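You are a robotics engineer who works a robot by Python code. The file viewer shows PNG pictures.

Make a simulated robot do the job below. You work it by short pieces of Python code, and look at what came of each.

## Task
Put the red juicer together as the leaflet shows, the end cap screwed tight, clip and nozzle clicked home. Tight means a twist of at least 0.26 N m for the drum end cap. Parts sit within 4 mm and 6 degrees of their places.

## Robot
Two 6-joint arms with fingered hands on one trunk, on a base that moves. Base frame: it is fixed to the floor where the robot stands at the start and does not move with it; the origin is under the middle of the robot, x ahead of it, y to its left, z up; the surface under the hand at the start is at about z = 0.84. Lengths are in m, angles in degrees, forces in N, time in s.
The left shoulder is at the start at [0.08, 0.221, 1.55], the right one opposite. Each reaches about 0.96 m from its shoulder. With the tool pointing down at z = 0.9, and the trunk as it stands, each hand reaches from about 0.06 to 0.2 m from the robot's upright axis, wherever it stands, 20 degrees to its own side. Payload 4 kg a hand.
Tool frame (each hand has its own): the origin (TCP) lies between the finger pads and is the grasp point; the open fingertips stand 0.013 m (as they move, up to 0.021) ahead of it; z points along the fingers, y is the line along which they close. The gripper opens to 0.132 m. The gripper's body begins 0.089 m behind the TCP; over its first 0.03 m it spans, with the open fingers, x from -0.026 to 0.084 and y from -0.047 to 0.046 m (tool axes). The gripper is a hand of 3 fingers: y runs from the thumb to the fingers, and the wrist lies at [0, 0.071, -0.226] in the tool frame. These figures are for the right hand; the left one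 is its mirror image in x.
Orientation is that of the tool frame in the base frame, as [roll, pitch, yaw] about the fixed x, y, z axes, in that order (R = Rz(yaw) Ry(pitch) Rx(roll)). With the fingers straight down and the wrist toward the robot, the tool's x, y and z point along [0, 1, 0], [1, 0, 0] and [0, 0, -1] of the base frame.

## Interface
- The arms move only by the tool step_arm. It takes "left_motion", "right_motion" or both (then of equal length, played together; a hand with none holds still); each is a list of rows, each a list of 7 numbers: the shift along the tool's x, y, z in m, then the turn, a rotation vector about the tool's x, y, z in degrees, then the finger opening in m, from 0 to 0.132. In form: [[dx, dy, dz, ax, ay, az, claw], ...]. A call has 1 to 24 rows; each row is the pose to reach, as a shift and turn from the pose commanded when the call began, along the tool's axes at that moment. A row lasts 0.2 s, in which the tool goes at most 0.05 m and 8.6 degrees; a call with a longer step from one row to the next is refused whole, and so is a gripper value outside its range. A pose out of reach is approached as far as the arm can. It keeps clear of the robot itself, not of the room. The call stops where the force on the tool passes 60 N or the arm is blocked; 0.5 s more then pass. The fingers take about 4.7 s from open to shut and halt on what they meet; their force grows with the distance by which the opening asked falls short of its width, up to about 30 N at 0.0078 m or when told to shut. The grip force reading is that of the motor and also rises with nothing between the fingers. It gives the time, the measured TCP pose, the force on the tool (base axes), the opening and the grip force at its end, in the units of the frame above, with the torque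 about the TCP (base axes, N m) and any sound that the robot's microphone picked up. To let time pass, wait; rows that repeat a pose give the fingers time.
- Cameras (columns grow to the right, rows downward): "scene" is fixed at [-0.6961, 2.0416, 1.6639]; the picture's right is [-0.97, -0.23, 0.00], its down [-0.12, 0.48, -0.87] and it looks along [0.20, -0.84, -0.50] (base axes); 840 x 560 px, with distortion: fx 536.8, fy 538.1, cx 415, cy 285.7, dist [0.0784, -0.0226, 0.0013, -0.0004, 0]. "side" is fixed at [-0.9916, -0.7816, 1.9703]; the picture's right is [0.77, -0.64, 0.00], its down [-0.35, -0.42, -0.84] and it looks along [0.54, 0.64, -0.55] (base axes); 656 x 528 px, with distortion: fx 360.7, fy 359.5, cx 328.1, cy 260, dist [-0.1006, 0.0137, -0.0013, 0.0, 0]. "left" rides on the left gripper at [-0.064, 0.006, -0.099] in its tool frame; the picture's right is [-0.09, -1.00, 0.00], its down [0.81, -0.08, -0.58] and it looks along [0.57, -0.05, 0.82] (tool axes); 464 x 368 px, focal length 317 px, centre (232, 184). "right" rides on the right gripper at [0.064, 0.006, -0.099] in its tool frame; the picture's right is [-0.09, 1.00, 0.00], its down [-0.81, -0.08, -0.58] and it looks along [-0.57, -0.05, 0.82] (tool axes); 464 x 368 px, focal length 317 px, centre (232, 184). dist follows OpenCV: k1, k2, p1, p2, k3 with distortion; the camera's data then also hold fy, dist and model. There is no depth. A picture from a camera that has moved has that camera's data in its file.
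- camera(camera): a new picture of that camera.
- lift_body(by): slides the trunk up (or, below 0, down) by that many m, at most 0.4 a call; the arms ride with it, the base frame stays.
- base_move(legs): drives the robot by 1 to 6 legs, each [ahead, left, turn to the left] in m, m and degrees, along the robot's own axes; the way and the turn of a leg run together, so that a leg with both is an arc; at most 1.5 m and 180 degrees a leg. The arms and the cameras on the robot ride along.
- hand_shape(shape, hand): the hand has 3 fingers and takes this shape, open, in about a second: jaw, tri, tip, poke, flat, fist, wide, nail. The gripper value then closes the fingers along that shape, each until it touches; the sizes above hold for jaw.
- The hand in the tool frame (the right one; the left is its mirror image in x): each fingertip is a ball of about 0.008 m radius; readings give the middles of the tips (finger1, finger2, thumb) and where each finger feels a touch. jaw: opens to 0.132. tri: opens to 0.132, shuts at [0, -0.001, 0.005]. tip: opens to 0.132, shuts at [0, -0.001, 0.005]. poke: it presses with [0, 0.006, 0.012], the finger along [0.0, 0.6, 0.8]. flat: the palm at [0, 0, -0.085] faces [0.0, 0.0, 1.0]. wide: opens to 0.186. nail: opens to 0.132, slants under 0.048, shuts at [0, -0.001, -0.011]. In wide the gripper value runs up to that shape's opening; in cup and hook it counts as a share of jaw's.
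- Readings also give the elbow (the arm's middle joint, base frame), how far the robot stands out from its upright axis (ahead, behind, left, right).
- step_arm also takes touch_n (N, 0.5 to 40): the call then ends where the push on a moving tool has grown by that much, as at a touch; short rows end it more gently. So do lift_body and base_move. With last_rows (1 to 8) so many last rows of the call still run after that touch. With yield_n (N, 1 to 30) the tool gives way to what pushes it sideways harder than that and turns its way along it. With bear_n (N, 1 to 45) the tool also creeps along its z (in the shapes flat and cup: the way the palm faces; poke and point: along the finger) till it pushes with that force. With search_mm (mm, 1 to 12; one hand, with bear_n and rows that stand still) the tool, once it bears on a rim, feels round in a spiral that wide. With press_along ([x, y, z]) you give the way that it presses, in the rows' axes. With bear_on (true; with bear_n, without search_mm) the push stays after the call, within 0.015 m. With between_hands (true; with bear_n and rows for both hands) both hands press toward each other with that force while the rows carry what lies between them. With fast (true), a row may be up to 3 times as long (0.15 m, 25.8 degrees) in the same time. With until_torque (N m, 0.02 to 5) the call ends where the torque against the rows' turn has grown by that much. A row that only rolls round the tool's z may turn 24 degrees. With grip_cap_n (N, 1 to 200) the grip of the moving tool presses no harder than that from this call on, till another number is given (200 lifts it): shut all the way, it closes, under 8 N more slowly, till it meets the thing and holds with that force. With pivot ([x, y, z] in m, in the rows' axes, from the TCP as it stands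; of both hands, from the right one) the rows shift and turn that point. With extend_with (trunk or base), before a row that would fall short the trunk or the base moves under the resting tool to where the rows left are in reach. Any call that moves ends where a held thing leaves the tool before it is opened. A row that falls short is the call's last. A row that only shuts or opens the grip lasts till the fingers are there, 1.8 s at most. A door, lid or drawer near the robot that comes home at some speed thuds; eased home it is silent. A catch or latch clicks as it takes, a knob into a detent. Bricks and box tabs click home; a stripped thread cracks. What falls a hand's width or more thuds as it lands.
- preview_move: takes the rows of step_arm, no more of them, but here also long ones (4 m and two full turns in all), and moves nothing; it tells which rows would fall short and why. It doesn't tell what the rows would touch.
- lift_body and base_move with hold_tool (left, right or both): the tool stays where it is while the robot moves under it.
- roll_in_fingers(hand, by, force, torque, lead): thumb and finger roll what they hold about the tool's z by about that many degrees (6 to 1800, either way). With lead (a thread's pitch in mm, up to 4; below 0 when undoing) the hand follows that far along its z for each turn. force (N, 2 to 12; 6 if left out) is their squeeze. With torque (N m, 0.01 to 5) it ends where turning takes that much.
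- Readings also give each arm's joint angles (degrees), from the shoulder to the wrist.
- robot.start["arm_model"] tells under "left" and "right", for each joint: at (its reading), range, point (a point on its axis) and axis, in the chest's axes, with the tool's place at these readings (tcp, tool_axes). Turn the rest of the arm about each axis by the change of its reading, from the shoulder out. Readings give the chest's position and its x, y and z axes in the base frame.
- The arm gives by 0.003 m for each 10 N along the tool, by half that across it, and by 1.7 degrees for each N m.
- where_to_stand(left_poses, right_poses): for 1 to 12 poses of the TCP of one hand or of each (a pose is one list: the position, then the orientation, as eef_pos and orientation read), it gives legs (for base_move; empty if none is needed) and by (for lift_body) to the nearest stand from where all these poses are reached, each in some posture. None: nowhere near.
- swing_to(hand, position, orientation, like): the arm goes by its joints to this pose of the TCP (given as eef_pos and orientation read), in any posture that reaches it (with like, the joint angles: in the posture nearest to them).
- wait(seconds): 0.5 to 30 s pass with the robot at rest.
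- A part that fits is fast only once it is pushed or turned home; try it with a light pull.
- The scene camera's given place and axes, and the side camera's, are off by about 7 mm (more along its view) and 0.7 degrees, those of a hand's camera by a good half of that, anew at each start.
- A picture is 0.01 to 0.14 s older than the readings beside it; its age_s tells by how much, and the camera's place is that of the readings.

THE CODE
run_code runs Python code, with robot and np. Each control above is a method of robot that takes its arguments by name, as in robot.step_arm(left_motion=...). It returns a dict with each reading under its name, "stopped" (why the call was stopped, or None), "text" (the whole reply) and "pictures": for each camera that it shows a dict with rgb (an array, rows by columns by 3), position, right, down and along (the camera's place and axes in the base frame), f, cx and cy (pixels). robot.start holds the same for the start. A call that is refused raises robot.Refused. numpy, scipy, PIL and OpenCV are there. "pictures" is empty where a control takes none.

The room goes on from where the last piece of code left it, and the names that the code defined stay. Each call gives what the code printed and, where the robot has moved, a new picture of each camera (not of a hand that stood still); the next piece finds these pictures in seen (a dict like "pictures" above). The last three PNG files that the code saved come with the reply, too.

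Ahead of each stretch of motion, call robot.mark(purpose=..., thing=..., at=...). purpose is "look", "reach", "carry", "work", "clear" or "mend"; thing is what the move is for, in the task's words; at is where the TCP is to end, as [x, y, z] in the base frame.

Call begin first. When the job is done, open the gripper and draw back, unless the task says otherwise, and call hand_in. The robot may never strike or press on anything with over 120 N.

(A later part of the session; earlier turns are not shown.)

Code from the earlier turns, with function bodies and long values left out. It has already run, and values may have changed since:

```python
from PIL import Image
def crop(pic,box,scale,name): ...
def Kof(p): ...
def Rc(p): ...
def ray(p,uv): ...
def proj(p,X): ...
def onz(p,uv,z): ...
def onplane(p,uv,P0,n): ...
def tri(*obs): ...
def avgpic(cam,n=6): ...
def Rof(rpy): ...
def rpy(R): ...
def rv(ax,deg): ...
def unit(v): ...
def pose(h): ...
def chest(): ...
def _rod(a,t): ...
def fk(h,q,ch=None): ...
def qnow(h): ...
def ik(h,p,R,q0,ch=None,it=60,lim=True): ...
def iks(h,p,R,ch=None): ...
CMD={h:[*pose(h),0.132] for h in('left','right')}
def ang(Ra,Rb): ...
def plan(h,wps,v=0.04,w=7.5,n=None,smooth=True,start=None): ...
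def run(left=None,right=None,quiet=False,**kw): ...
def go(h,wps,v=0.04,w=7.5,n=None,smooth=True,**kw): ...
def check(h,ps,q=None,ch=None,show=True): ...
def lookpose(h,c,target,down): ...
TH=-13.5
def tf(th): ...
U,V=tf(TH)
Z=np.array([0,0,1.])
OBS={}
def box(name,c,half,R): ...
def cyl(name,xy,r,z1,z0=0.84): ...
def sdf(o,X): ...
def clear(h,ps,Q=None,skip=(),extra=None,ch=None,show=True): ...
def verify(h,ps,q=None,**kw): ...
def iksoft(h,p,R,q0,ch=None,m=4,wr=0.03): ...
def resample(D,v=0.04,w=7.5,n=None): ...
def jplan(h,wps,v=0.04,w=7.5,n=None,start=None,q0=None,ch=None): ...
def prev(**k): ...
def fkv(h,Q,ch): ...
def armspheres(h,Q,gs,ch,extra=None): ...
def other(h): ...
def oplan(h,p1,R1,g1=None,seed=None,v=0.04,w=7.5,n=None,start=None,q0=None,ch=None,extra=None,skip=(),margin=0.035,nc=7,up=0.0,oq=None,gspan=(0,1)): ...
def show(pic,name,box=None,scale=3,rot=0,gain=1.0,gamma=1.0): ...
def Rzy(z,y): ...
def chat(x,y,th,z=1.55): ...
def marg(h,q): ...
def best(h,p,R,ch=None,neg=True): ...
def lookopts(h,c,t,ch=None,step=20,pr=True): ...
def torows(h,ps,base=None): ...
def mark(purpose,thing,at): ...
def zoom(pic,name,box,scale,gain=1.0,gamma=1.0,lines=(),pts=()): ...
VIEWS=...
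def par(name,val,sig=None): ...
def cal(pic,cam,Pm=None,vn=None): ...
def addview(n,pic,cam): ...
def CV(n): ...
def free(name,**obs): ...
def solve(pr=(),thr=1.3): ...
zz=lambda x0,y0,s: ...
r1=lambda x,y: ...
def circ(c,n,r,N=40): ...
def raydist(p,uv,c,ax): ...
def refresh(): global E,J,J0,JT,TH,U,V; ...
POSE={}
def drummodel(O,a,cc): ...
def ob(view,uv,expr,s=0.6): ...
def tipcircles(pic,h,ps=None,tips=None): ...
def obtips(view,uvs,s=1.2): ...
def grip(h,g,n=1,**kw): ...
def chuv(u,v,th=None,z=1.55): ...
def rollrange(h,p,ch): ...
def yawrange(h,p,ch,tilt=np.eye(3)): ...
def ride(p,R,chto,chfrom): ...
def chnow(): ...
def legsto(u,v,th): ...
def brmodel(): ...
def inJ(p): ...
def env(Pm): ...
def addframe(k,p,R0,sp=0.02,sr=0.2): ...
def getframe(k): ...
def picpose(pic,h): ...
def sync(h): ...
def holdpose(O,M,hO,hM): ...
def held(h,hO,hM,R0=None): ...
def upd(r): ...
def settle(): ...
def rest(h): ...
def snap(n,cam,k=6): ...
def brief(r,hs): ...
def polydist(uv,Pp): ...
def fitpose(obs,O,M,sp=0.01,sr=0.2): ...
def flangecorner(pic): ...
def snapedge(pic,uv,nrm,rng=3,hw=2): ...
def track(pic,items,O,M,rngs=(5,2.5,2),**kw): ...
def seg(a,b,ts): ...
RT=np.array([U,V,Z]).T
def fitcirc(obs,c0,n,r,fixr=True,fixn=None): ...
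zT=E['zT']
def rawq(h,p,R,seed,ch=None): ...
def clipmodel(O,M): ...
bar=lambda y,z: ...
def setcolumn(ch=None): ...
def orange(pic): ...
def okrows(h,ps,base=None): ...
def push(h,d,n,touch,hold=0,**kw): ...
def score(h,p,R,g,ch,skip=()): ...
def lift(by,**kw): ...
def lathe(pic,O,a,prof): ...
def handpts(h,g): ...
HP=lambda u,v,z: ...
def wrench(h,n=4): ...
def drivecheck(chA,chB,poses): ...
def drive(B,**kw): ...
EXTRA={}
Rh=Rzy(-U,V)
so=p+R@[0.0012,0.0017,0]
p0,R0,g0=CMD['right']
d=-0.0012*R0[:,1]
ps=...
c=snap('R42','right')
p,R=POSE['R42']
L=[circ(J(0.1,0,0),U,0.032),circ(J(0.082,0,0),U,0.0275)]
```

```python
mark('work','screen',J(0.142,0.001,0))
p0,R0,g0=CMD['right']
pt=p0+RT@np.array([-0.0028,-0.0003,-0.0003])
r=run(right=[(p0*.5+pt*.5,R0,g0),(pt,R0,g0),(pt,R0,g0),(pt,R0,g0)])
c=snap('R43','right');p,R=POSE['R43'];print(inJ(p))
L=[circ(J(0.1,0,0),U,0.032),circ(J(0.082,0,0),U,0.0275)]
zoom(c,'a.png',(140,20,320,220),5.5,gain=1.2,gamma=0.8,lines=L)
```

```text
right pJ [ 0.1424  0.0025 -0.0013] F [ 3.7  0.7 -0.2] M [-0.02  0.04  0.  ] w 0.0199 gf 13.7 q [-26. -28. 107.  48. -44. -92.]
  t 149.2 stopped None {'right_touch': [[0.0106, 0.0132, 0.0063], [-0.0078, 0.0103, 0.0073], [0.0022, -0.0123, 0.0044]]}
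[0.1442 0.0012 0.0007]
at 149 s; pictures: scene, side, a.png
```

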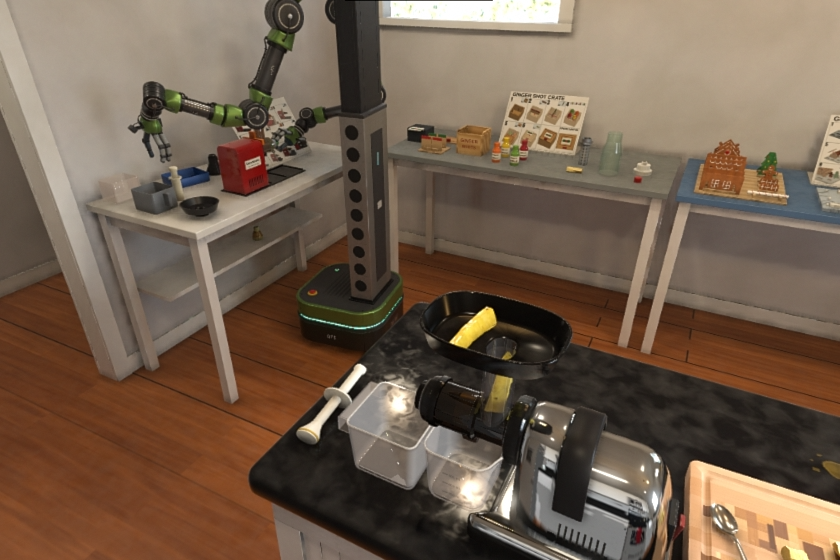

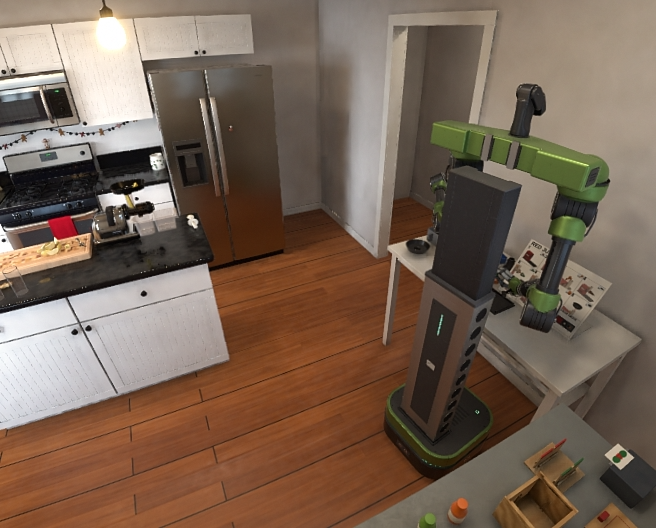

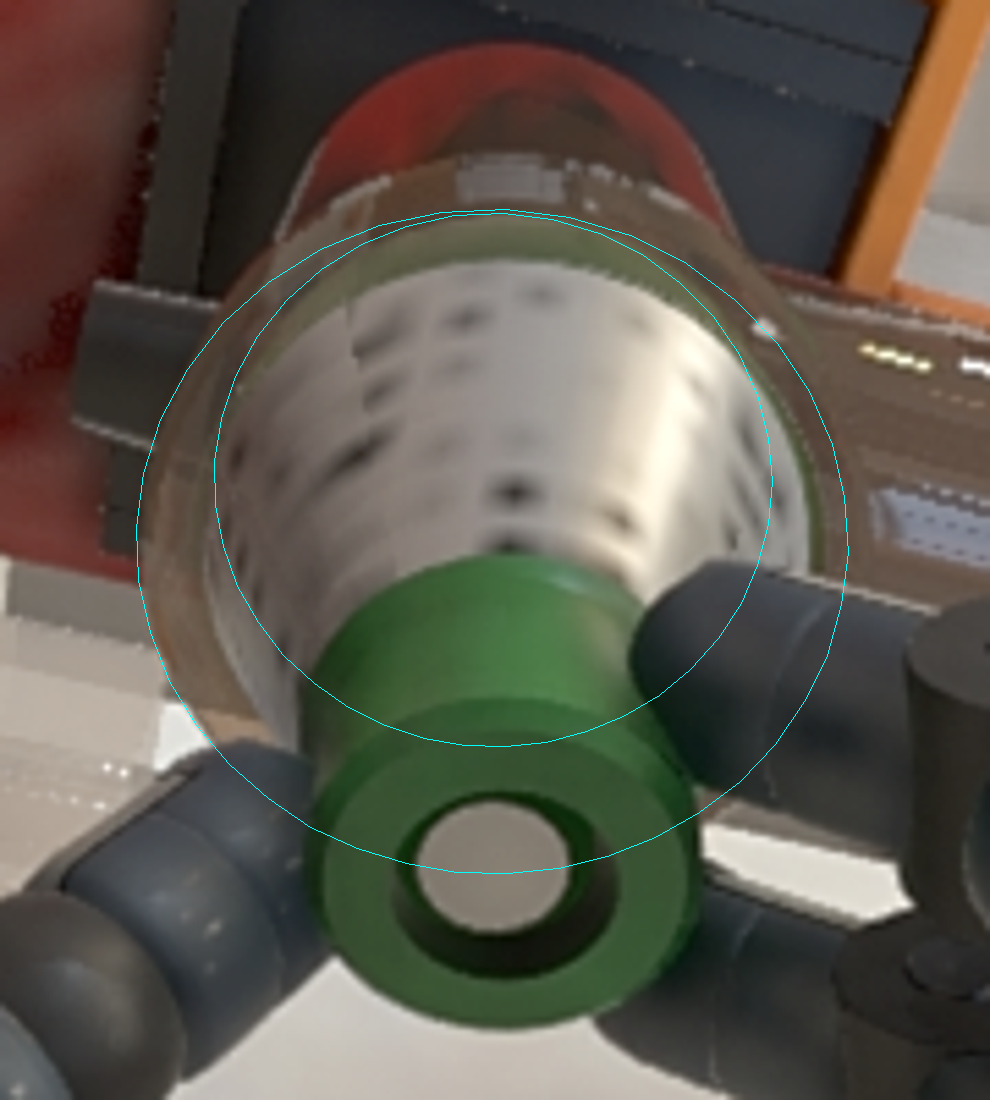

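```python
ims=[]
for n in VIEWS:
    try:
        pc=CV(n)
    except Exception as e: continue
    uv=proj(pc,E['capt']-0.04*Z)[0];d=(E['capt']-pc['position'])@pc['along']
    H,W=pc['rgb'].shape[:2]
    if 0<d<0.6 and 10<uv[0]<W-10 and 10<uv[1]<H-10: print(n,uv.round(0),round(d,3),inJ(pc['position']))
```

```text
R1 [430. 174.] 0.449 [ 0.3223 -0.0984  0.1709]
R2 [360.  23.] 0.373 [ 0.1789 -0.0511  0.2013]
L2 [380. 271.] 0.544 [-0.4928  0.0418  0.2326]
L5 [362. 230.] 0.375 [-0.3082  0.2424  0.1912]
L6 [362. 312.] 0.478 [-0.4599  0.1065  0.19  ]
L7 [380. 357.] 0.421 [-0.4606  0.1046  0.1203]
R40 [100. 242.] 0.428 [ 0.3216 -0.0632 -0.0159]
R41 [ 84. 275.] 0.385 [ 0.2694 -0.0646 -0.0139]
R42 [ 79. 290.] 0.366 [ 0.2474 -0.0631 -0.0167]
R43 [ 77. 291.] 0.366 [ 0.2466 -0.0639 -0.0158]
at 149 s; pictures: none, as the robot has not moved
```

```python
ims=[]
for n in ['R1','L5','L6']:
    pc=CV(n);uv=proj(pc,E['capt']-0.04*Z)[0]
    b=(int(uv[0]-55),int(uv[1]-55),int(uv[0]+55),int(uv[1]+55))
    zoom(pc,'t.png',b,5,gain=2.5,gamma=0.6,lines=[]);ims.append(Image.open('t.png').copy())
ims2=[]
for n in ['R1','L5','L6']:
    pc=CV(n);uv=proj(pc,E['capt']-0.04*Z)[0]
    b=(int(uv[0]-55),int(uv[1]-55),int(uv[0]+55),int(uv[1]+55))
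    O=np.r_[E['capt'][:2],zT]
    zoom(pc,'t.png',b,5,gain=2.5,gamma=0.6,lines=lathe(pc,O,Z,[(0,.036),(.02,.036),(.06,.018),(.083,.018)]));ims2.append(Image.open('t.png').copy())
W=Image.new('RGB',(1650,1100))
for i,im in enumerate(ims): W.paste(im,(550*i,0))
for i,im in enumerate(ims2): W.paste(im,(550*i,550))
import os;os.remove('t.png');W.save('a.png')
```

```text
at 149 s; pictures: a.png
```

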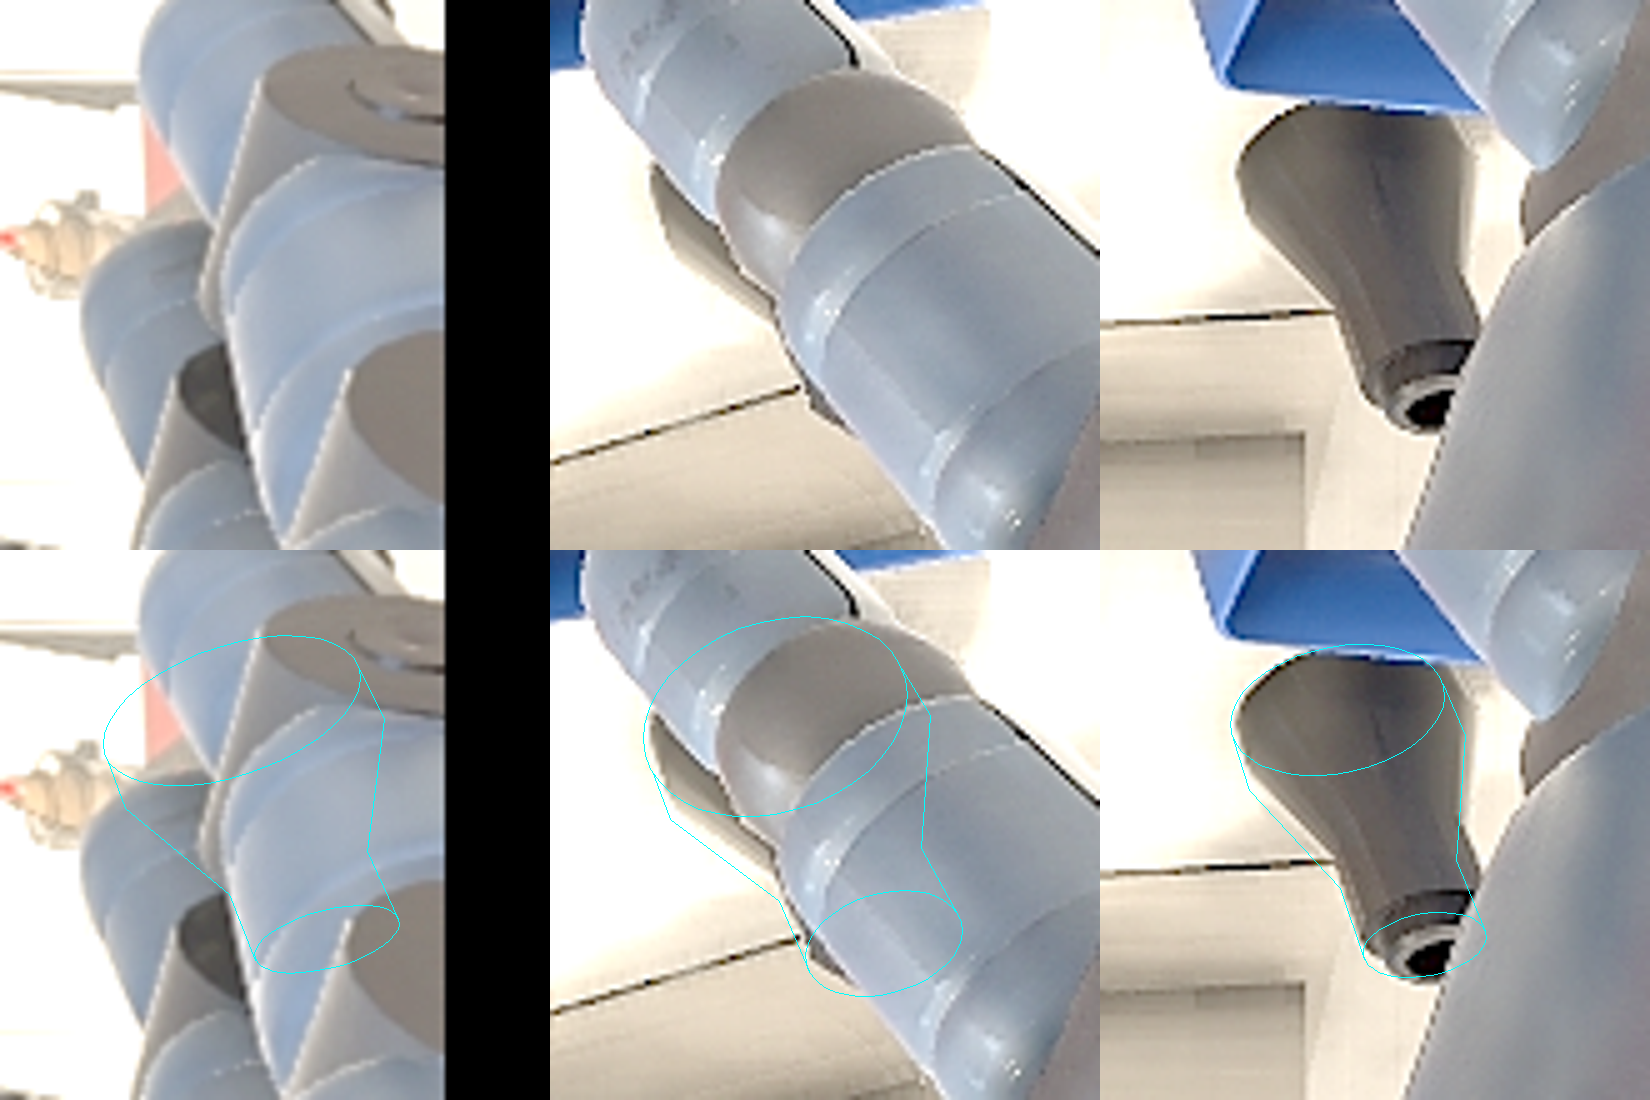

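```python
p0,R0,g0=CMD['right']
mark('clear','screen',p0+U*0.045)
r=run(right=[(p0,R0,0.038)],grip_cap_n=200)
ps=plan('right',[(p0+U*0.045,R0,0.058)],n=4)
verify('right',ps,skip=('auger',))
r=run(right=ps)
EXTRA['right']=None
c=snap('R44','right');p,R=POSE['R44'];print(inJ(p))
L=[circ(J(0.1,0,0),U,0.032),circ(J(0.082,0,0),U,0.0275),circ(J(0.147,0,0),U,0.0076),circ(J(0.145,0,0),U,0.0133)]
zoom(c,'a.png',(140,0,320,180),5.5,gain=1.2,gamma=0.8,lines=L)
```

```text
right pJ [ 0.1411  0.0025 -0.0011] F [ 1.5  0.6 -0.2] M [-0.01 -0.02  0.02] w 0.0382 gf 0.0 q [-26. -28. 106.  48. -44. -91.]
  t 150.6 stopped None {}
rows 4 maxerr 0.0000 at 1 qmin [ -23.  -31.  106.   49.  -54. -104.] qmax [-12. -28. 107.  53. -46. -94.] end [ -12.  -31.  107.   53.  -54. -104.] maxstep 5.0
clear {'drum': (0.037, 0, 'fing')}
right pJ [0.1872 0.0008 0.0008] F [-0.2  0.6  0.3] M [-0.03  0.   -0.01] w 0.057 gf 0.1 q [ -12.  -32.  108.   53.  -54. -104.]
  t 151.9 stopped None {}
[0.1876 0.0012 0.0004]
at 152 s; pictures: scene, right, side, a.png
```

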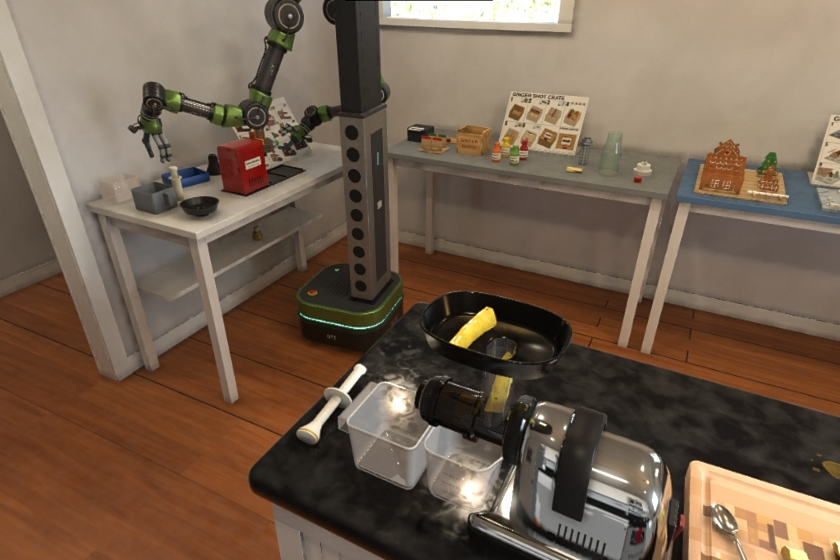

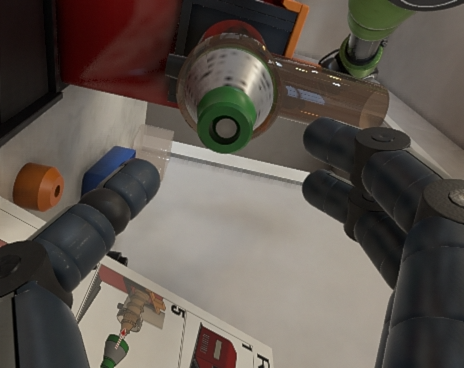

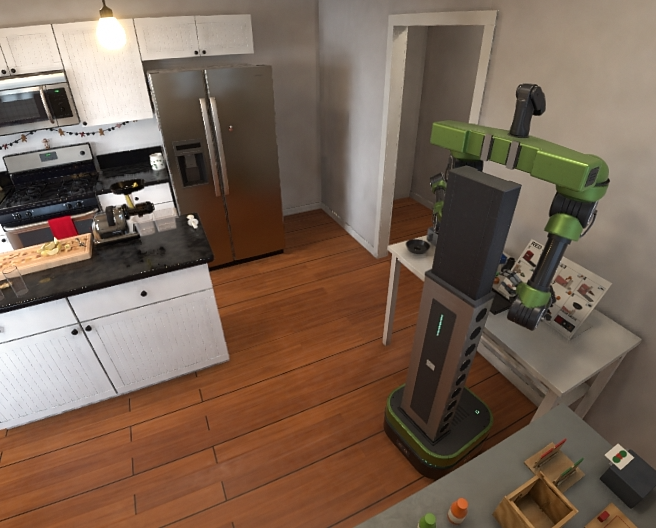

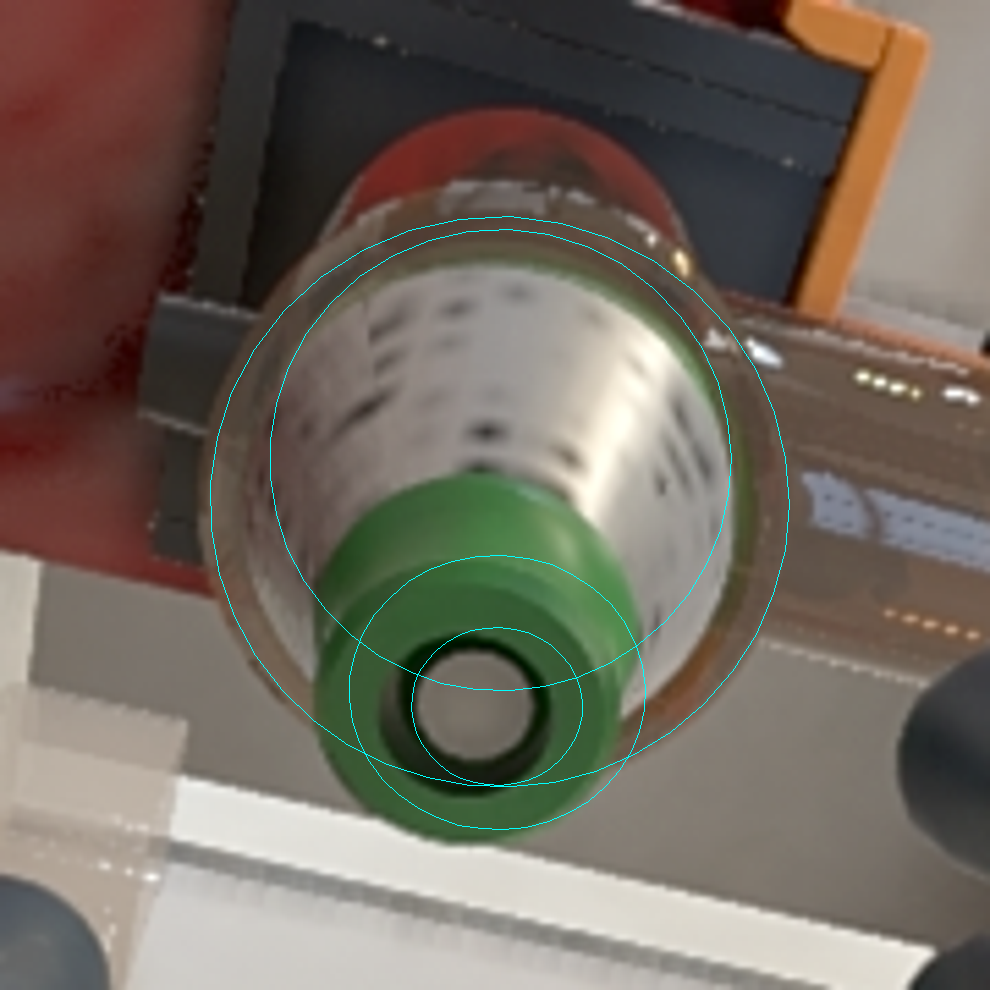

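```python
box('screen',J(0.124,0,0),[0.024,0.02,0.02],RT)
print(OBS['leaflet'],OBS['cap'])
ch=chnow()
for u in (0.225,0.165,0.147):
    print('u',u);q=qnow('right')
    rows={}
    for rng in (range(-110,200,15),range(-125,-230,-15)):
        q=qnow('right')
        for a in rng:
            R_=Rh@rv(Z,a);q,e=ik('right',J(u,0,0),R_,q,ch)
            cl=clear('right',[(J(u,0,0),R_,0.04)],[q],ch=ch,show=False,skip=('auger','screen','drum'));k=min(cl,key=lambda k:cl[k][0])
            rows[a]=(q.round(0),round(e,3),k,cl[k])
    for a in sorted(rows): print(a,*rows[a])
```

```text
('b', array([ 0.6315, -0.4489,  0.9721]), array([0.21 , 0.15 , 0.004]), array([[-0.2429,  0.4721, -0.8474],
       [-0.9701, -0.1211,  0.2105],
       [-0.0032,  0.8732,  0.4874]])) ('c', array([ 0.8003, -0.1802,  0.8825]), array([0.036 , 0.0425]), None)
u 0.225
-215 [  12.  -17.   72.  125.  -80. -172.] 0.438 table (0.021, 0, 'wrist')
-200 [  11.  -24.   82.  121.  -69. -172.] 0.359 table (0.044, 0, 'wrist')
-185 [   7.  -30.   90.  115.  -58. -172.] 0.271 column (0.046, 0, 'elbow')
-170 [   2.  -34.   98.  106.  -47. -172.] 0.163 column (0.06, 0, 'elbow')
-155 [  -2.  -36.  103.   91.  -42. -172.] 0.026 column (0.072, 0, 'elbow')
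-140 [  -1.  -36.  106.   75.  -45. -151.] 0.0 column (0.07, 0, 'elbow')
-125 [  -0.  -35.  108.   62.  -53. -130.] 0.0 column (0.067, 0, 'elbow')
-110 [   0.  -33.  108.   55.  -63. -113.] 0.0 column (0.065, 0, 'elbow')
-95 [  1. -30. 108.  52. -74. -99.] 0.0 column (0.063, 0, 'elbow')
-80 [  2. -28. 106.  51. -85. -87.] 0.0 column (0.062, 0, 'elbow')
-65 [  2. -25. 104.  52. -95. -76.] 0.0 column (0.061, 0, 'elbow')
-50 [   3.  -22.  100.   55. -104.  -65.] 0.0 column (0.061, 0, 'elbow')
-35 [   3.  -20.   96.   60. -112.  -53.] 0.0 column (0.061, 0, 'elbow')
-20 [   3.  -18.   92.   66. -115.  -41.] 0.018 leaflet (0.057, 0, 'wrist')
-5 [   4.  -16.   87.   73. -115.  -28.] 0.051 leaflet (0.044, 0, 'wrist')
10 [   4.  -15.   83.   82. -115.  -15.] 0.073 leaflet (0.036, 0, 'wrist')
25 [   4.  -14.   79.   91. -115.   -0.] 0.081 leaflet (0.032, 0, 'wrist')
40 [   4.  -14.   75.  101. -115.   14.] 0.073 leaflet (0.033, 0, 'wrist')
55 [   3.  -15.   73.  110. -115.   29.] 0.049 table (0.035, 0, 'wrist')
70 [   2.  -16.   73.  118. -115.   42.] 0.013 table (0.027, 0, 'wrist')
85 [   2.  -18.   73.  125. -110.   55.] 0.0 table (0.023, 0, 'wrist')
100 [   1.  -20.   75.  130. -102.   67.] 0.0 table (0.024, 0, 'wrist')
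115 [  0. -23.  78. 133. -92.  78.] 0.0 table (0.03, 0, 'wrist')
130 [ -1. -26.  82. 135. -81.  90.] 0.0 table (0.04, 0, 'wrist')
145 [ -1. -29.  86. 134. -70. 102.] 0.0 table (0.053, 0, 'wrist')
160 [ -2. -32.  91. 130. -59. 116.] 0.0 table (0.07, 0, 'body')
175 [ -3. -34.  95. 123. -50. 134.] 0.0 table (0.068, 0, 'body')
190 [ -2. -35. 100. 109. -43. 157.] 0.0 table (0.07, 0, 'body')
u 0.165
-215 [  -5.  -11.   62.  138.  -73. -172.] 0.504 table (-0.002, 0, 'wrist')
-200 [  -8.  -19.   74.  137.  -59. -172.] 0.432 table (0.022, 0, 'wrist')
-185 [ -13.  -25.   85.  135.  -44. -172.] 0.351 table (0.054, 0, 'wrist')
-170 [ -20.  -30.   95.  127.  -29. -172.] 0.24 table (0.07, 0, 'body')
-155 [ -28.  -33.  102.  104.  -17. -172.] 0.041 table (0.076, 0, 'body')
-140 [ -26.  -33.  105.   70.  -23. -136.] 0.0 chute (0.083, 0, 'fing')
-125 [ -23.  -32.  107.   56.  -35. -112.] 0.0 chute (0.082, 0, 'fing')
-110 [-20. -30. 107.  51. -48. -97.] 0.0 chute (0.082, 0, 'fing')
-95 [-18. -28. 107.  50. -61. -86.] 0.0 chute (0.082, 0, 'fing')
-80 [-15. -26. 105.  52. -72. -76.] 0.0 chute (0.082, 0, 'fing')
-65 [-14. -23. 102.  55. -83. -66.] 0.0 chute (0.082, 0, 'fing')
-50 [-12. -20.  99.  59. -92. -56.] 0.0 chute (0.082, 0, 'fing')
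-35 [-11. -18.  95.  65. -99. -46.] 0.0 leaflet (0.072, 0, 'wrist')
-20 [ -11.  -16.   90.   72. -105.  -36.] 0.0 leaflet (0.057, 0, 'wrist')
-5 [ -10.  -14.   86.   79. -110.  -25.] 0.0 leaflet (0.044, 0, 'wrist')
10 [ -10.  -13.   81.   88. -113.  -13.] 0.0 leaflet (0.036, 0, 'wrist')
25 [ -11.  -12.   77.   97. -114.   -1.] 0.0 leaflet (0.032, 0, 'wrist')
40 [ -12.  -12.   74.  107. -113.   11.] 0.0 leaflet (0.033, 0, 'wrist')
55 [ -13.  -13.   72.  116. -110.   23.] 0.0 table (0.036, 0, 'wrist')
70 [ -14.  -14.   71.  125. -105.   35.] 0.0 table (0.027, 0, 'wrist')
85 [-16. -16.  72. 133. -98.  46.] 0.0 table (0.023, 0, 'wrist')
100 [-18. -18.  74. 140. -90.  56.] 0.0 table (0.024, 0, 'wrist')
115 [-21. -21.  77. 147. -80.  66.] 0.0 table (0.03, 0, 'wrist')
130 [-24. -24.  80. 152. -69.  75.] 0.0 table (0.04, 0, 'wrist')
145 [-27. -26.  85. 156. -57.  84.] 0.0 table (0.053, 0, 'wrist')
160 [-29. -29.  89. 158. -44.  94.] 0.0 table (0.07, 0, 'body')
175 [-30. -31.  94. 155. -32. 108.] 0.0 table (0.068, 0, 'body')
190 [-30. -32.  98. 141. -22. 133.] 0.0 table (0.07, 0, 'body')
u 0.147
-215 [  -9.   -8.   58.  142.  -72. -172.] 0.526 table (-0.011, 0, 'wrist')
-200 [ -13.  -17.   70.  143.  -57. -172.] 0.457 table (0.013, 0, 'wrist')
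-185 [ -18.  -23.   82.  141.  -42. -172.] 0.38 table (0.046, 0, 'wrist')
-170 [ -25.  -28.   92.  134.  -26. -172.] 0.273 chute (0.068, 0, 'fing')
-155 [ -33.  -31.  101.  108.  -12. -172.] 0.053 chute (0.066, 0, 'fing')
-140 [ -31.  -31.  104.   64.  -19. -128.] 0.0 chute (0.065, 0, 'fing')
-125 [ -28.  -30.  106.   51.  -31. -105.] 0.0 chute (0.064, 0, 'fing')
-110 [-25. -29. 106.  49. -45. -92.] 0.0 chute (0.064, 0, 'fing')
-95 [-22. -27. 106.  49. -57. -82.] 0.0 chute (0.064, 0, 'fing')
-80 [-20. -24. 104.  52. -69. -73.] 0.0 chute (0.064, 0, 'fing')
-65 [-18. -22. 102.  55. -80. -64.] 0.0 chute (0.064, 0, 'fing')
-50 [-16. -19.  98.  60. -89. -54.] 0.0 chute (0.064, 0, 'fing')
-35 [-15. -17.  94.  66. -96. -45.] 0.0 chute (0.065, 0, 'fing')
-20 [ -14.  -15.   90.   73. -102.  -34.] 0.0 leaflet (0.056, 0, 'wrist')
-5 [ -14.  -13.   85.   81. -106.  -24.] 0.0 leaflet (0.044, 0, 'wrist')
10 [ -14.  -12.   81.   90. -109.  -13.] 0.0 leaflet (0.036, 0, 'wrist')
25 [ -15.  -12.   77.   99. -110.   -1.] 0.0 leaflet (0.032, 0, 'wrist')
40 [ -16.  -11.   73.  108. -109.   10.] 0.0 leaflet (0.033, 0, 'wrist')
55 [ -17.  -12.   71.  118. -107.   22.] 0.0 table (0.036, 0, 'wrist')
70 [ -19.  -13.   70.  127. -102.   33.] 0.0 table (0.027, 0, 'wrist')
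85 [-21. -15.  71. 135. -95.  43.] 0.0 table (0.023, 0, 'wrist')
100 [-23. -17.  73. 143. -87.  53.] 0.0 table (0.024, 0, 'wrist')
115 [-26. -20.  76. 150. -77.  62.] 0.0 table (0.03, 0, 'wrist')
130 [-29. -22.  80. 157. -66.  70.] 0.0 table (0.04, 0, 'wrist')
145 [-32. -25.  84. 162. -54.  79.] 0.0 table (0.053, 0, 'wrist')
160 [-34. -27.  89. 164. -42.  88.] 0.01 chute (0.069, 0, 'fing')
175 [-36. -29.  93. 164. -30.  99.] 0.008 table (0.068, 0, 'body')
190 [-35. -31.  98. 155. -18. 121.] 0.0 chute (0.068, 0, 'fing')
at 152 s; pictures: none, as the robot has not moved
```

```python
CP=E['capt'].copy()
for yaw in range(-180,1,15):
    R_=Rof([180,0,TH+yaw]);o=[]
    for dz in (-0.018,0.03,0.06):
        s=score('right',CP+dz*Z,R_,0.06,ch,skip=('cap',));o.append(None if s is None else (list(s[0].astype(int)),s[2],s[3][0],s[3][2]))
    print(yaw,*[None if x is None else ([int(a) for a in x[0]],)+x[1:] for x in o],sep=' | ')
```

```text
-180 | None | None | None
-165 | None | None | None
-150 | None | None | None
-135 | None | None | ([-44, 49, 32, -40, -87, -80], 'leaflet', 0.029, 'body')
-120 | None | ([-44, 45, 35, -41, -77, -90], 'leaflet', 0.017, 'body') | ([-44, 43, 44, -40, -82, -95], 'leaflet', 0.016, 'body')
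-105 | ([-43, 45, 25, -42, -60, -96], 'leaflet', 0.029, 'body') | ([-43, 39, 45, -38, -70, -105], 'leaflet', 0.013, 'body') | ([-43, 38, 52, -37, -75, -109], 'leaflet', 0.009, 'body')
-90 | ([-42, 39, 38, -37, -55, -114], 'leaflet', 0.04, 'body') | ([-42, 35, 52, -33, -63, -121], 'leaflet', 0.02, 'body') | ([-42, 35, 58, -32, -68, -125], 'leaflet', 0.01, 'body')
-75 | ([-41, 35, 44, -28, -48, -133], 'leaflet', 0.025, 'wrist') | ([-41, 33, 57, -25, -57, -139], 'leaflet', 0.032, 'body') | ([-41, 32, 62, -24, -62, -141], 'leaflet', 0.021, 'body')
-60 | ([-39, 33, 48, -16, -43, -155], 'leaflet', 0.006, 'wrist') | ([-39, 31, 59, -13, -53, -159], 'leaflet', 0.035, 'wrist') | ([-39, 31, 65, -13, -58, -160], 'leaflet', 0.037, 'body')
-45 | None | None | None
-30 | ([-36, 33, 48, 16, -43, 155], 'leaflet', -0.017, 'wrist') | ([-36, 31, 59, 14, -53, 159], 'leaflet', 0.02, 'wrist') | ([-36, 31, 65, 13, -58, 160], 'leaflet', 0.037, 'fing')
-15 | ([-34, 35, 44, 29, -48, 133], 'leaflet', -0.026, 'wrist') | ([-34, 33, 57, 25, -57, 139], 'leaflet', 0.024, 'body') | ([-34, 32, 62, 24, -62, 141], 'leaflet', 0.035, 'fing')
0 | ([-33, 39, 38, 37, -55, 114], 'leaflet', -0.012, 'wrist') | ([-33, 35, 52, 33, -63, 121], 'leaflet', 0.019, 'wrist') | ([-33, 35, 58, 32, -68, 125], 'leaflet', 0.041, 'fing')
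at 152 s; pictures: none, as the robot has not moved
```

```python
o=OBS['leaflet'];cor=[o[1]+o[3]@(np.array([a,b,0])*o[2]) for a,b in((-1,-1),(-1,1),(1,1),(1,-1))]
print([inJ(x) for x in cor])
zoom(c,'a.png',(0,150,464,368),2.5,gain=1.2,gamma=0.8,lines=[np.linspace(cor[0],cor[1],10),np.linspace(cor[1],cor[1]+0.05*U,5)]+lathe(c,np.r_[CP[:2],zT],Z,[(0,.036),(.02,.036),(.055,.02),(.075,.02),(.076,.014),(.084,.014)])+lathe(c,np.r_[E['noz'][:2],zT],Z,[(0,.02),(.024,.02)]))
Rcap=Rof([180,0,TH-84])
pp=CP+0.032*Z-0.016*U
ps=oplan('right',pp,Rcap,0.066,seed=[-42,35,52,-33,-63,-121],margin=0.04,skip=('auger',),up=0.08)
print([inJ(x[0]).round(3).tolist() for x in ps[::2]])
```

```text
[array([ 0.1098,  0.1045, -0.152 ]), array([0.1101, 0.2508, 0.1099]), array([0.5301, 0.2524, 0.1086]), array([ 0.5298,  0.1062, -0.1534])]
rows 18 maxerr 0.0001 at 15 qmin [ -46.  -30.   49.  -31.  -88. -126.] qmax [ -10.   38.  118.   50.  -57. -103.] end [ -43.   37.   49.  -31.  -59. -126.] maxstep 12.0
clear {'motor': (0.042, 11, 'fing'), 'leaflet': (0.034, 17, 'body'), 'cap': (0.02, 17, 'fing'), 'drum': (0.048, 6, 'fing'), 'chute': (0.038, 9, 'fing'), 'screen': (0.031, 0, 'fing')}
[[0.189, 0.009, 0.007], [0.185, 0.036, 0.03], [0.158, 0.06, 0.049], [0.122, 0.079, 0.066], [0.083, 0.099, 0.077], [0.041, 0.125, 0.072], [0.003, 0.161, 0.046], [-0.022, 0.211, 0.009], [-0.007, 0.265, -0.028]]
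at 152 s; pictures: a.png
```

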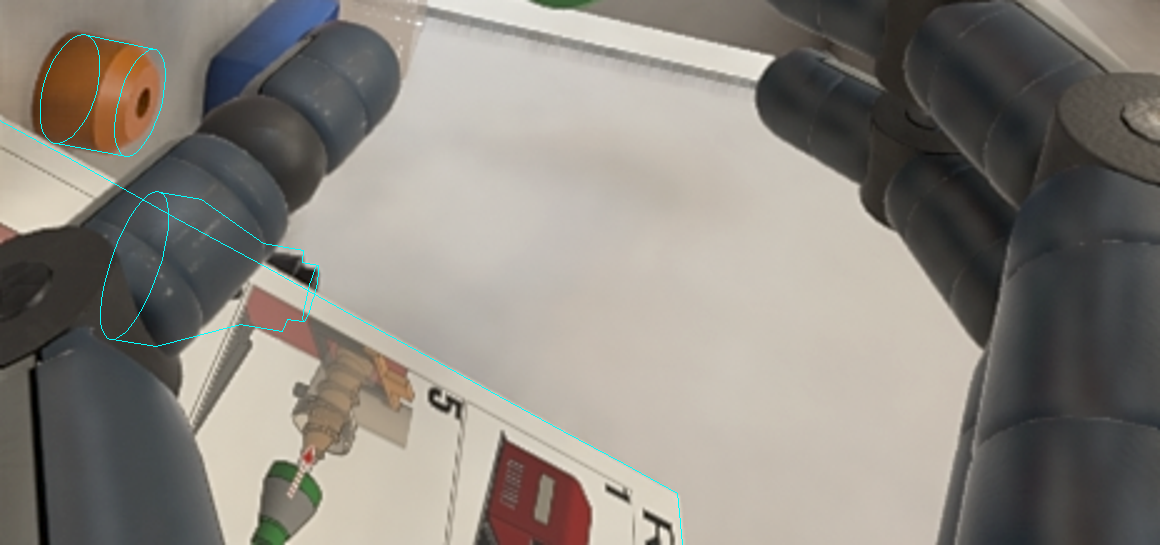

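```python
mark('reach','drum end cap',CP-0.018*Z)
r=run(right=ps)
c=snap('R45','right');p,R=POSE['R45'];print(inJ(p))
prof=[(0,.036),(.018,.036),(.055,.02),(.075,.02),(.076,.014),(.084,.014)]
zoom(c,'a.png',(120,20,340,260),4.5,gain=2.5,gamma=0.6,lines=lathe(c,np.r_[CP[:2],zT],Z,prof))
zoom(c,'b.png',(120,20,340,260),4.5,gain=2.5,gamma=0.6)
```

```text
right pJ [ 0.003   0.2753 -0.0358] F [-0.2  0.4 -0.2] M [0.   0.02 0.02] w 0.065 gf 0.1 q [ -43.   36.   52.  -31.  -61. -127.]
  t 156.0 stopped None {}
[ 0.0041  0.2735 -0.0353]
at 156 s; pictures: scene, right, side, a.png, b.png
```

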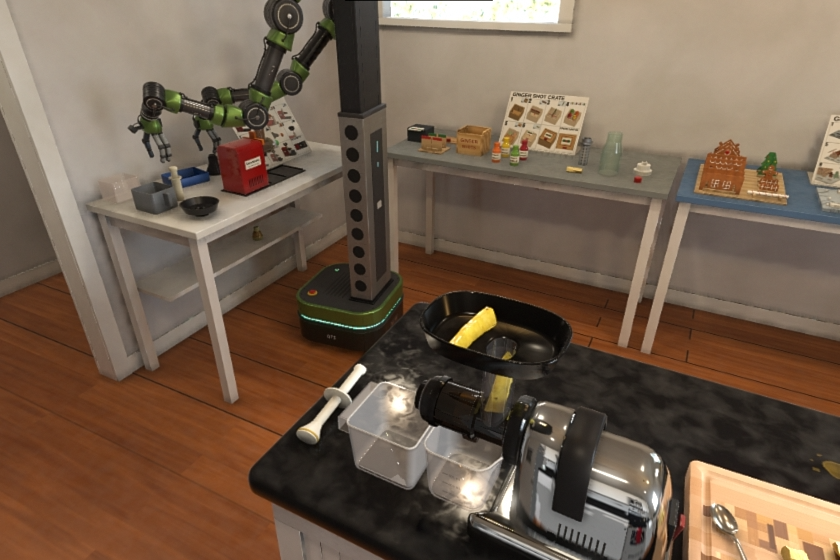

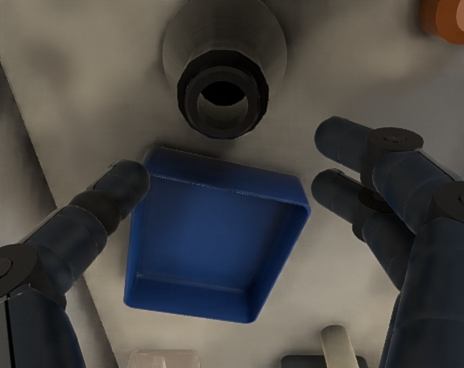

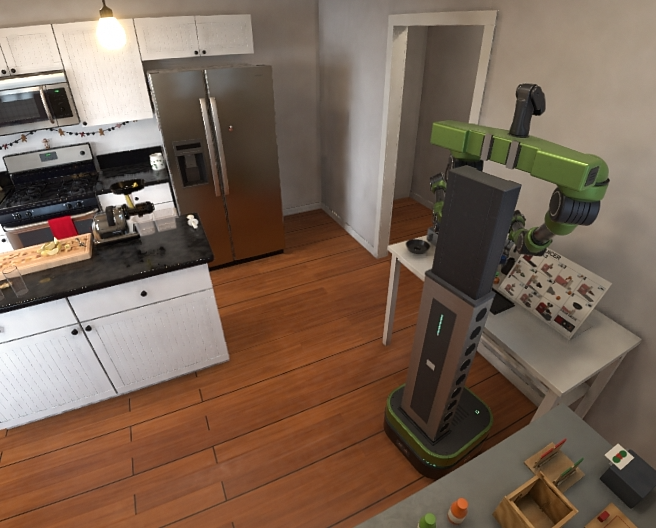

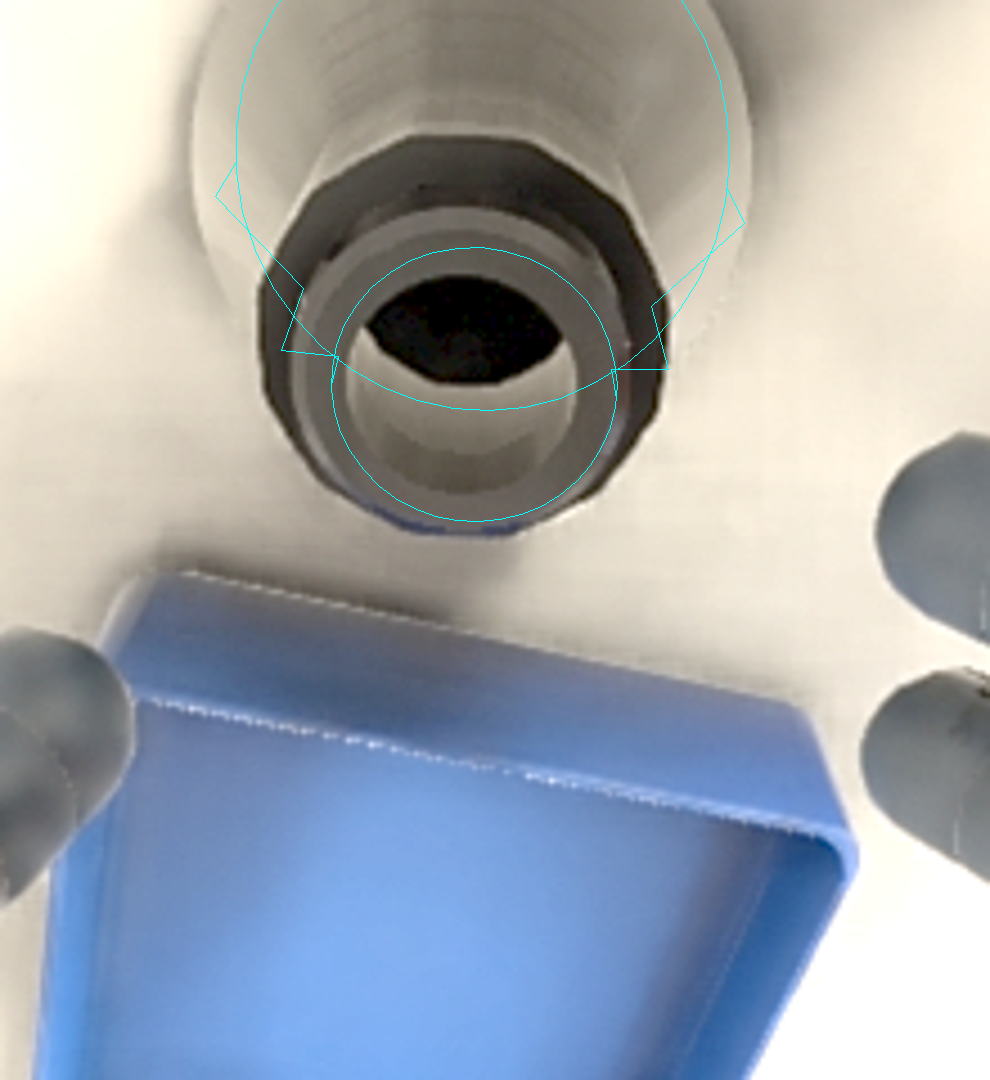

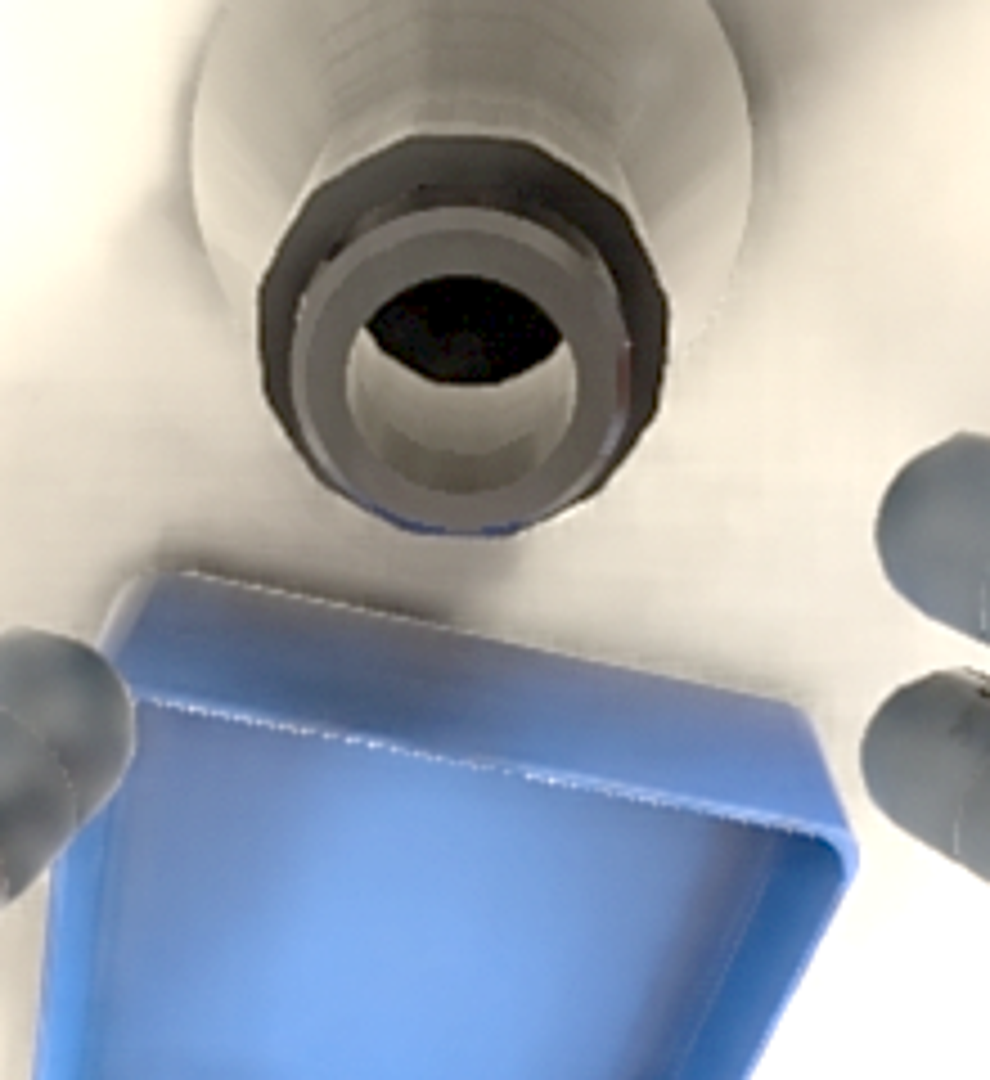

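```python
f=zz(120,20,4.5)
o1=[f(345,385),f(577,385),f(463,274),f(460,493),f(365,325),f(562,330)]
o2=[f(403,134),f(523,139),f(622,203),f(668,307),f(661,407),f(600,493),f(512,535),f(407,529),f(322,481),f(265,395),f(258,290),f(310,190)]
o3=[f(192,150),f(750,160),f(200,215),f(215,255),f(205,60),f(232,5),f(708,5),f(738,70),f(735,260)]
for nm,o,h in(('hole',o1,.084),('neck',o2,.075),('neck',o2,.073),('base',o3,.0),('base',o3,.01),('base',o3,.018)):
    cc,rr,e=fitcirc([(c,o)],np.r_[CP[:2],zT+h],Z,.02,fixr=False,fixn=True);print(nm,h,inJ(cc),round(rr,4),e)
```

```text
Traceback (most recent call last):
  File "code108", line 6, in <module>
    cc,rr,e=fitcirc([(c,o)],np.r_[CP[:2],zT+h],Z,.02,fixr=False,fixn=True);print(nm,h,inJ(cc),round(rr,4),e)
            ~~~~~~~^^^^^^^^^^^^^^^^^^^^^^^^^^^^^^^^^^^^^^^^^^^^^^^^^^^^^^^
  File "code44", line 7, in fitcirc
    s=least_squares(res,np.r_[c0,r],x_scale=.01);return s.x[:3],s.x[3],np.abs(s.fun).max().round(1)
  File "code44", line 6, in res
    return np.r_[np.concatenate([polydist(np.array(uv),proj(p,C)) for p,uv in obs]),(x[3]-r)*1e-3,((x[:3]-c0)@n*1e4 if fixn else 0)]
                                 ~~~~~~~~^^^^^^^^^^^^^^^^^^^^^^^^
  File "code38", line 4, in polydist
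    a,b=Pp[:-1],Pp[1:];d=b-a;t=np.clip(((uv-a)*d).sum(1)/((d*d).sum(1)+1e-12),0,1);q=a+t[:,None]*d-uv;return q[np.linalg.norm(q,axis=1).argmin()]
                                         ~~^~
ValueError: operands could not be broadcast together with shapes (6,2) (199,2)
at 156 s; pictures: none, as the robot has not moved
```

```python
fc=lambda pic,o,c0,n,r,**k:fitcirc([(pic,x) for x in o],c0,n,r,**k)
for nm,o,h in(('hole',o1,.084),('hole',o1,.087),('neck',o2,.075),('neck',o2,.072),('base',o3,.0),('base',o3,.01),('base',o3,.018)):
    cc,rr,e=fc(c,o,np.r_[CP[:2],zT+h],Z,.02,fixr=False,fixn=True);print(nm,h,inJ(cc),round(rr,4),e)
```

```text
hole 0.084 [ 0.0197  0.2769 -0.0677] 0.0112 0.4
hole 0.087 [ 0.0208  0.2768 -0.0647] 0.011 0.4
neck 0.075 [ 0.0203  0.2769 -0.0767] 0.0215 0.5
neck 0.072 [ 0.0192  0.277  -0.0797] 0.0219 0.5
base 0.0 [ 0.0179  0.2772 -0.1517] 0.0407 0.6
base 0.01 [ 0.0204  0.2771 -0.1417] 0.0388 0.6
base 0.018 [ 0.0223  0.2769 -0.1337] 0.0373 0.6
at 156 s; pictures: none, as the robot has not moved
```

```python
CA=J(0.0198,0.277,0);CA[2]=zT
off=CMD['right'][0]-POSE['R45'][0];print(RT.T@off)
pg=CA+0.069*Z-0.0008*Rcap[:,1]+off
ps=plan('right',[(pg+0.022*Z-0.002*U,Rcap,0.064),(pg,Rcap,0.056)],v=0.015)
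verify('right',ps,skip=('cap',))
mark('reach','drum end cap',pg)
r=run(right=ps)
c=snap('R46','right');p,R=POSE['R46'];print(inJ(p))
prof=[(0,.039),(.012,.039),(.055,.0215),(.074,.0215),(.0745,.016),(.084,.016)]
zoom(c,'a.png',(120,40,360,270),4,gain=2.5,gamma=0.6,lines=lathe(c,p+R@[0,0.0008,0.069],-R[:,2],prof)+[circ(p+R@[0,0.0008,-0.005],R[:,2],.0215)])
```

```text
[-0.0008  0.0022 -0.0008]
rows 5 maxerr 0.0000 at 3 qmin [ -42.   36.   40.  -34.  -59. -126.] qmax [ -41.   38.   49.  -31.  -52. -122.] end [ -41.   38.   40.  -34.  -52. -122.] maxstep 3.0
clear {'leaflet': (0.035, 0, 'body')}
right pJ [ 0.0173  0.28   -0.0824] F [ 0.1  0.4 -0.4] M [-0.01 -0.02 -0.02] w 0.0556 gf 0.1 q [ -42.   36.   44.  -33.  -53. -123.]
  t 157.6 stopped None {}
[ 0.0176  0.2793 -0.0824]
at 158 s; pictures: scene, right, side, a.png
```

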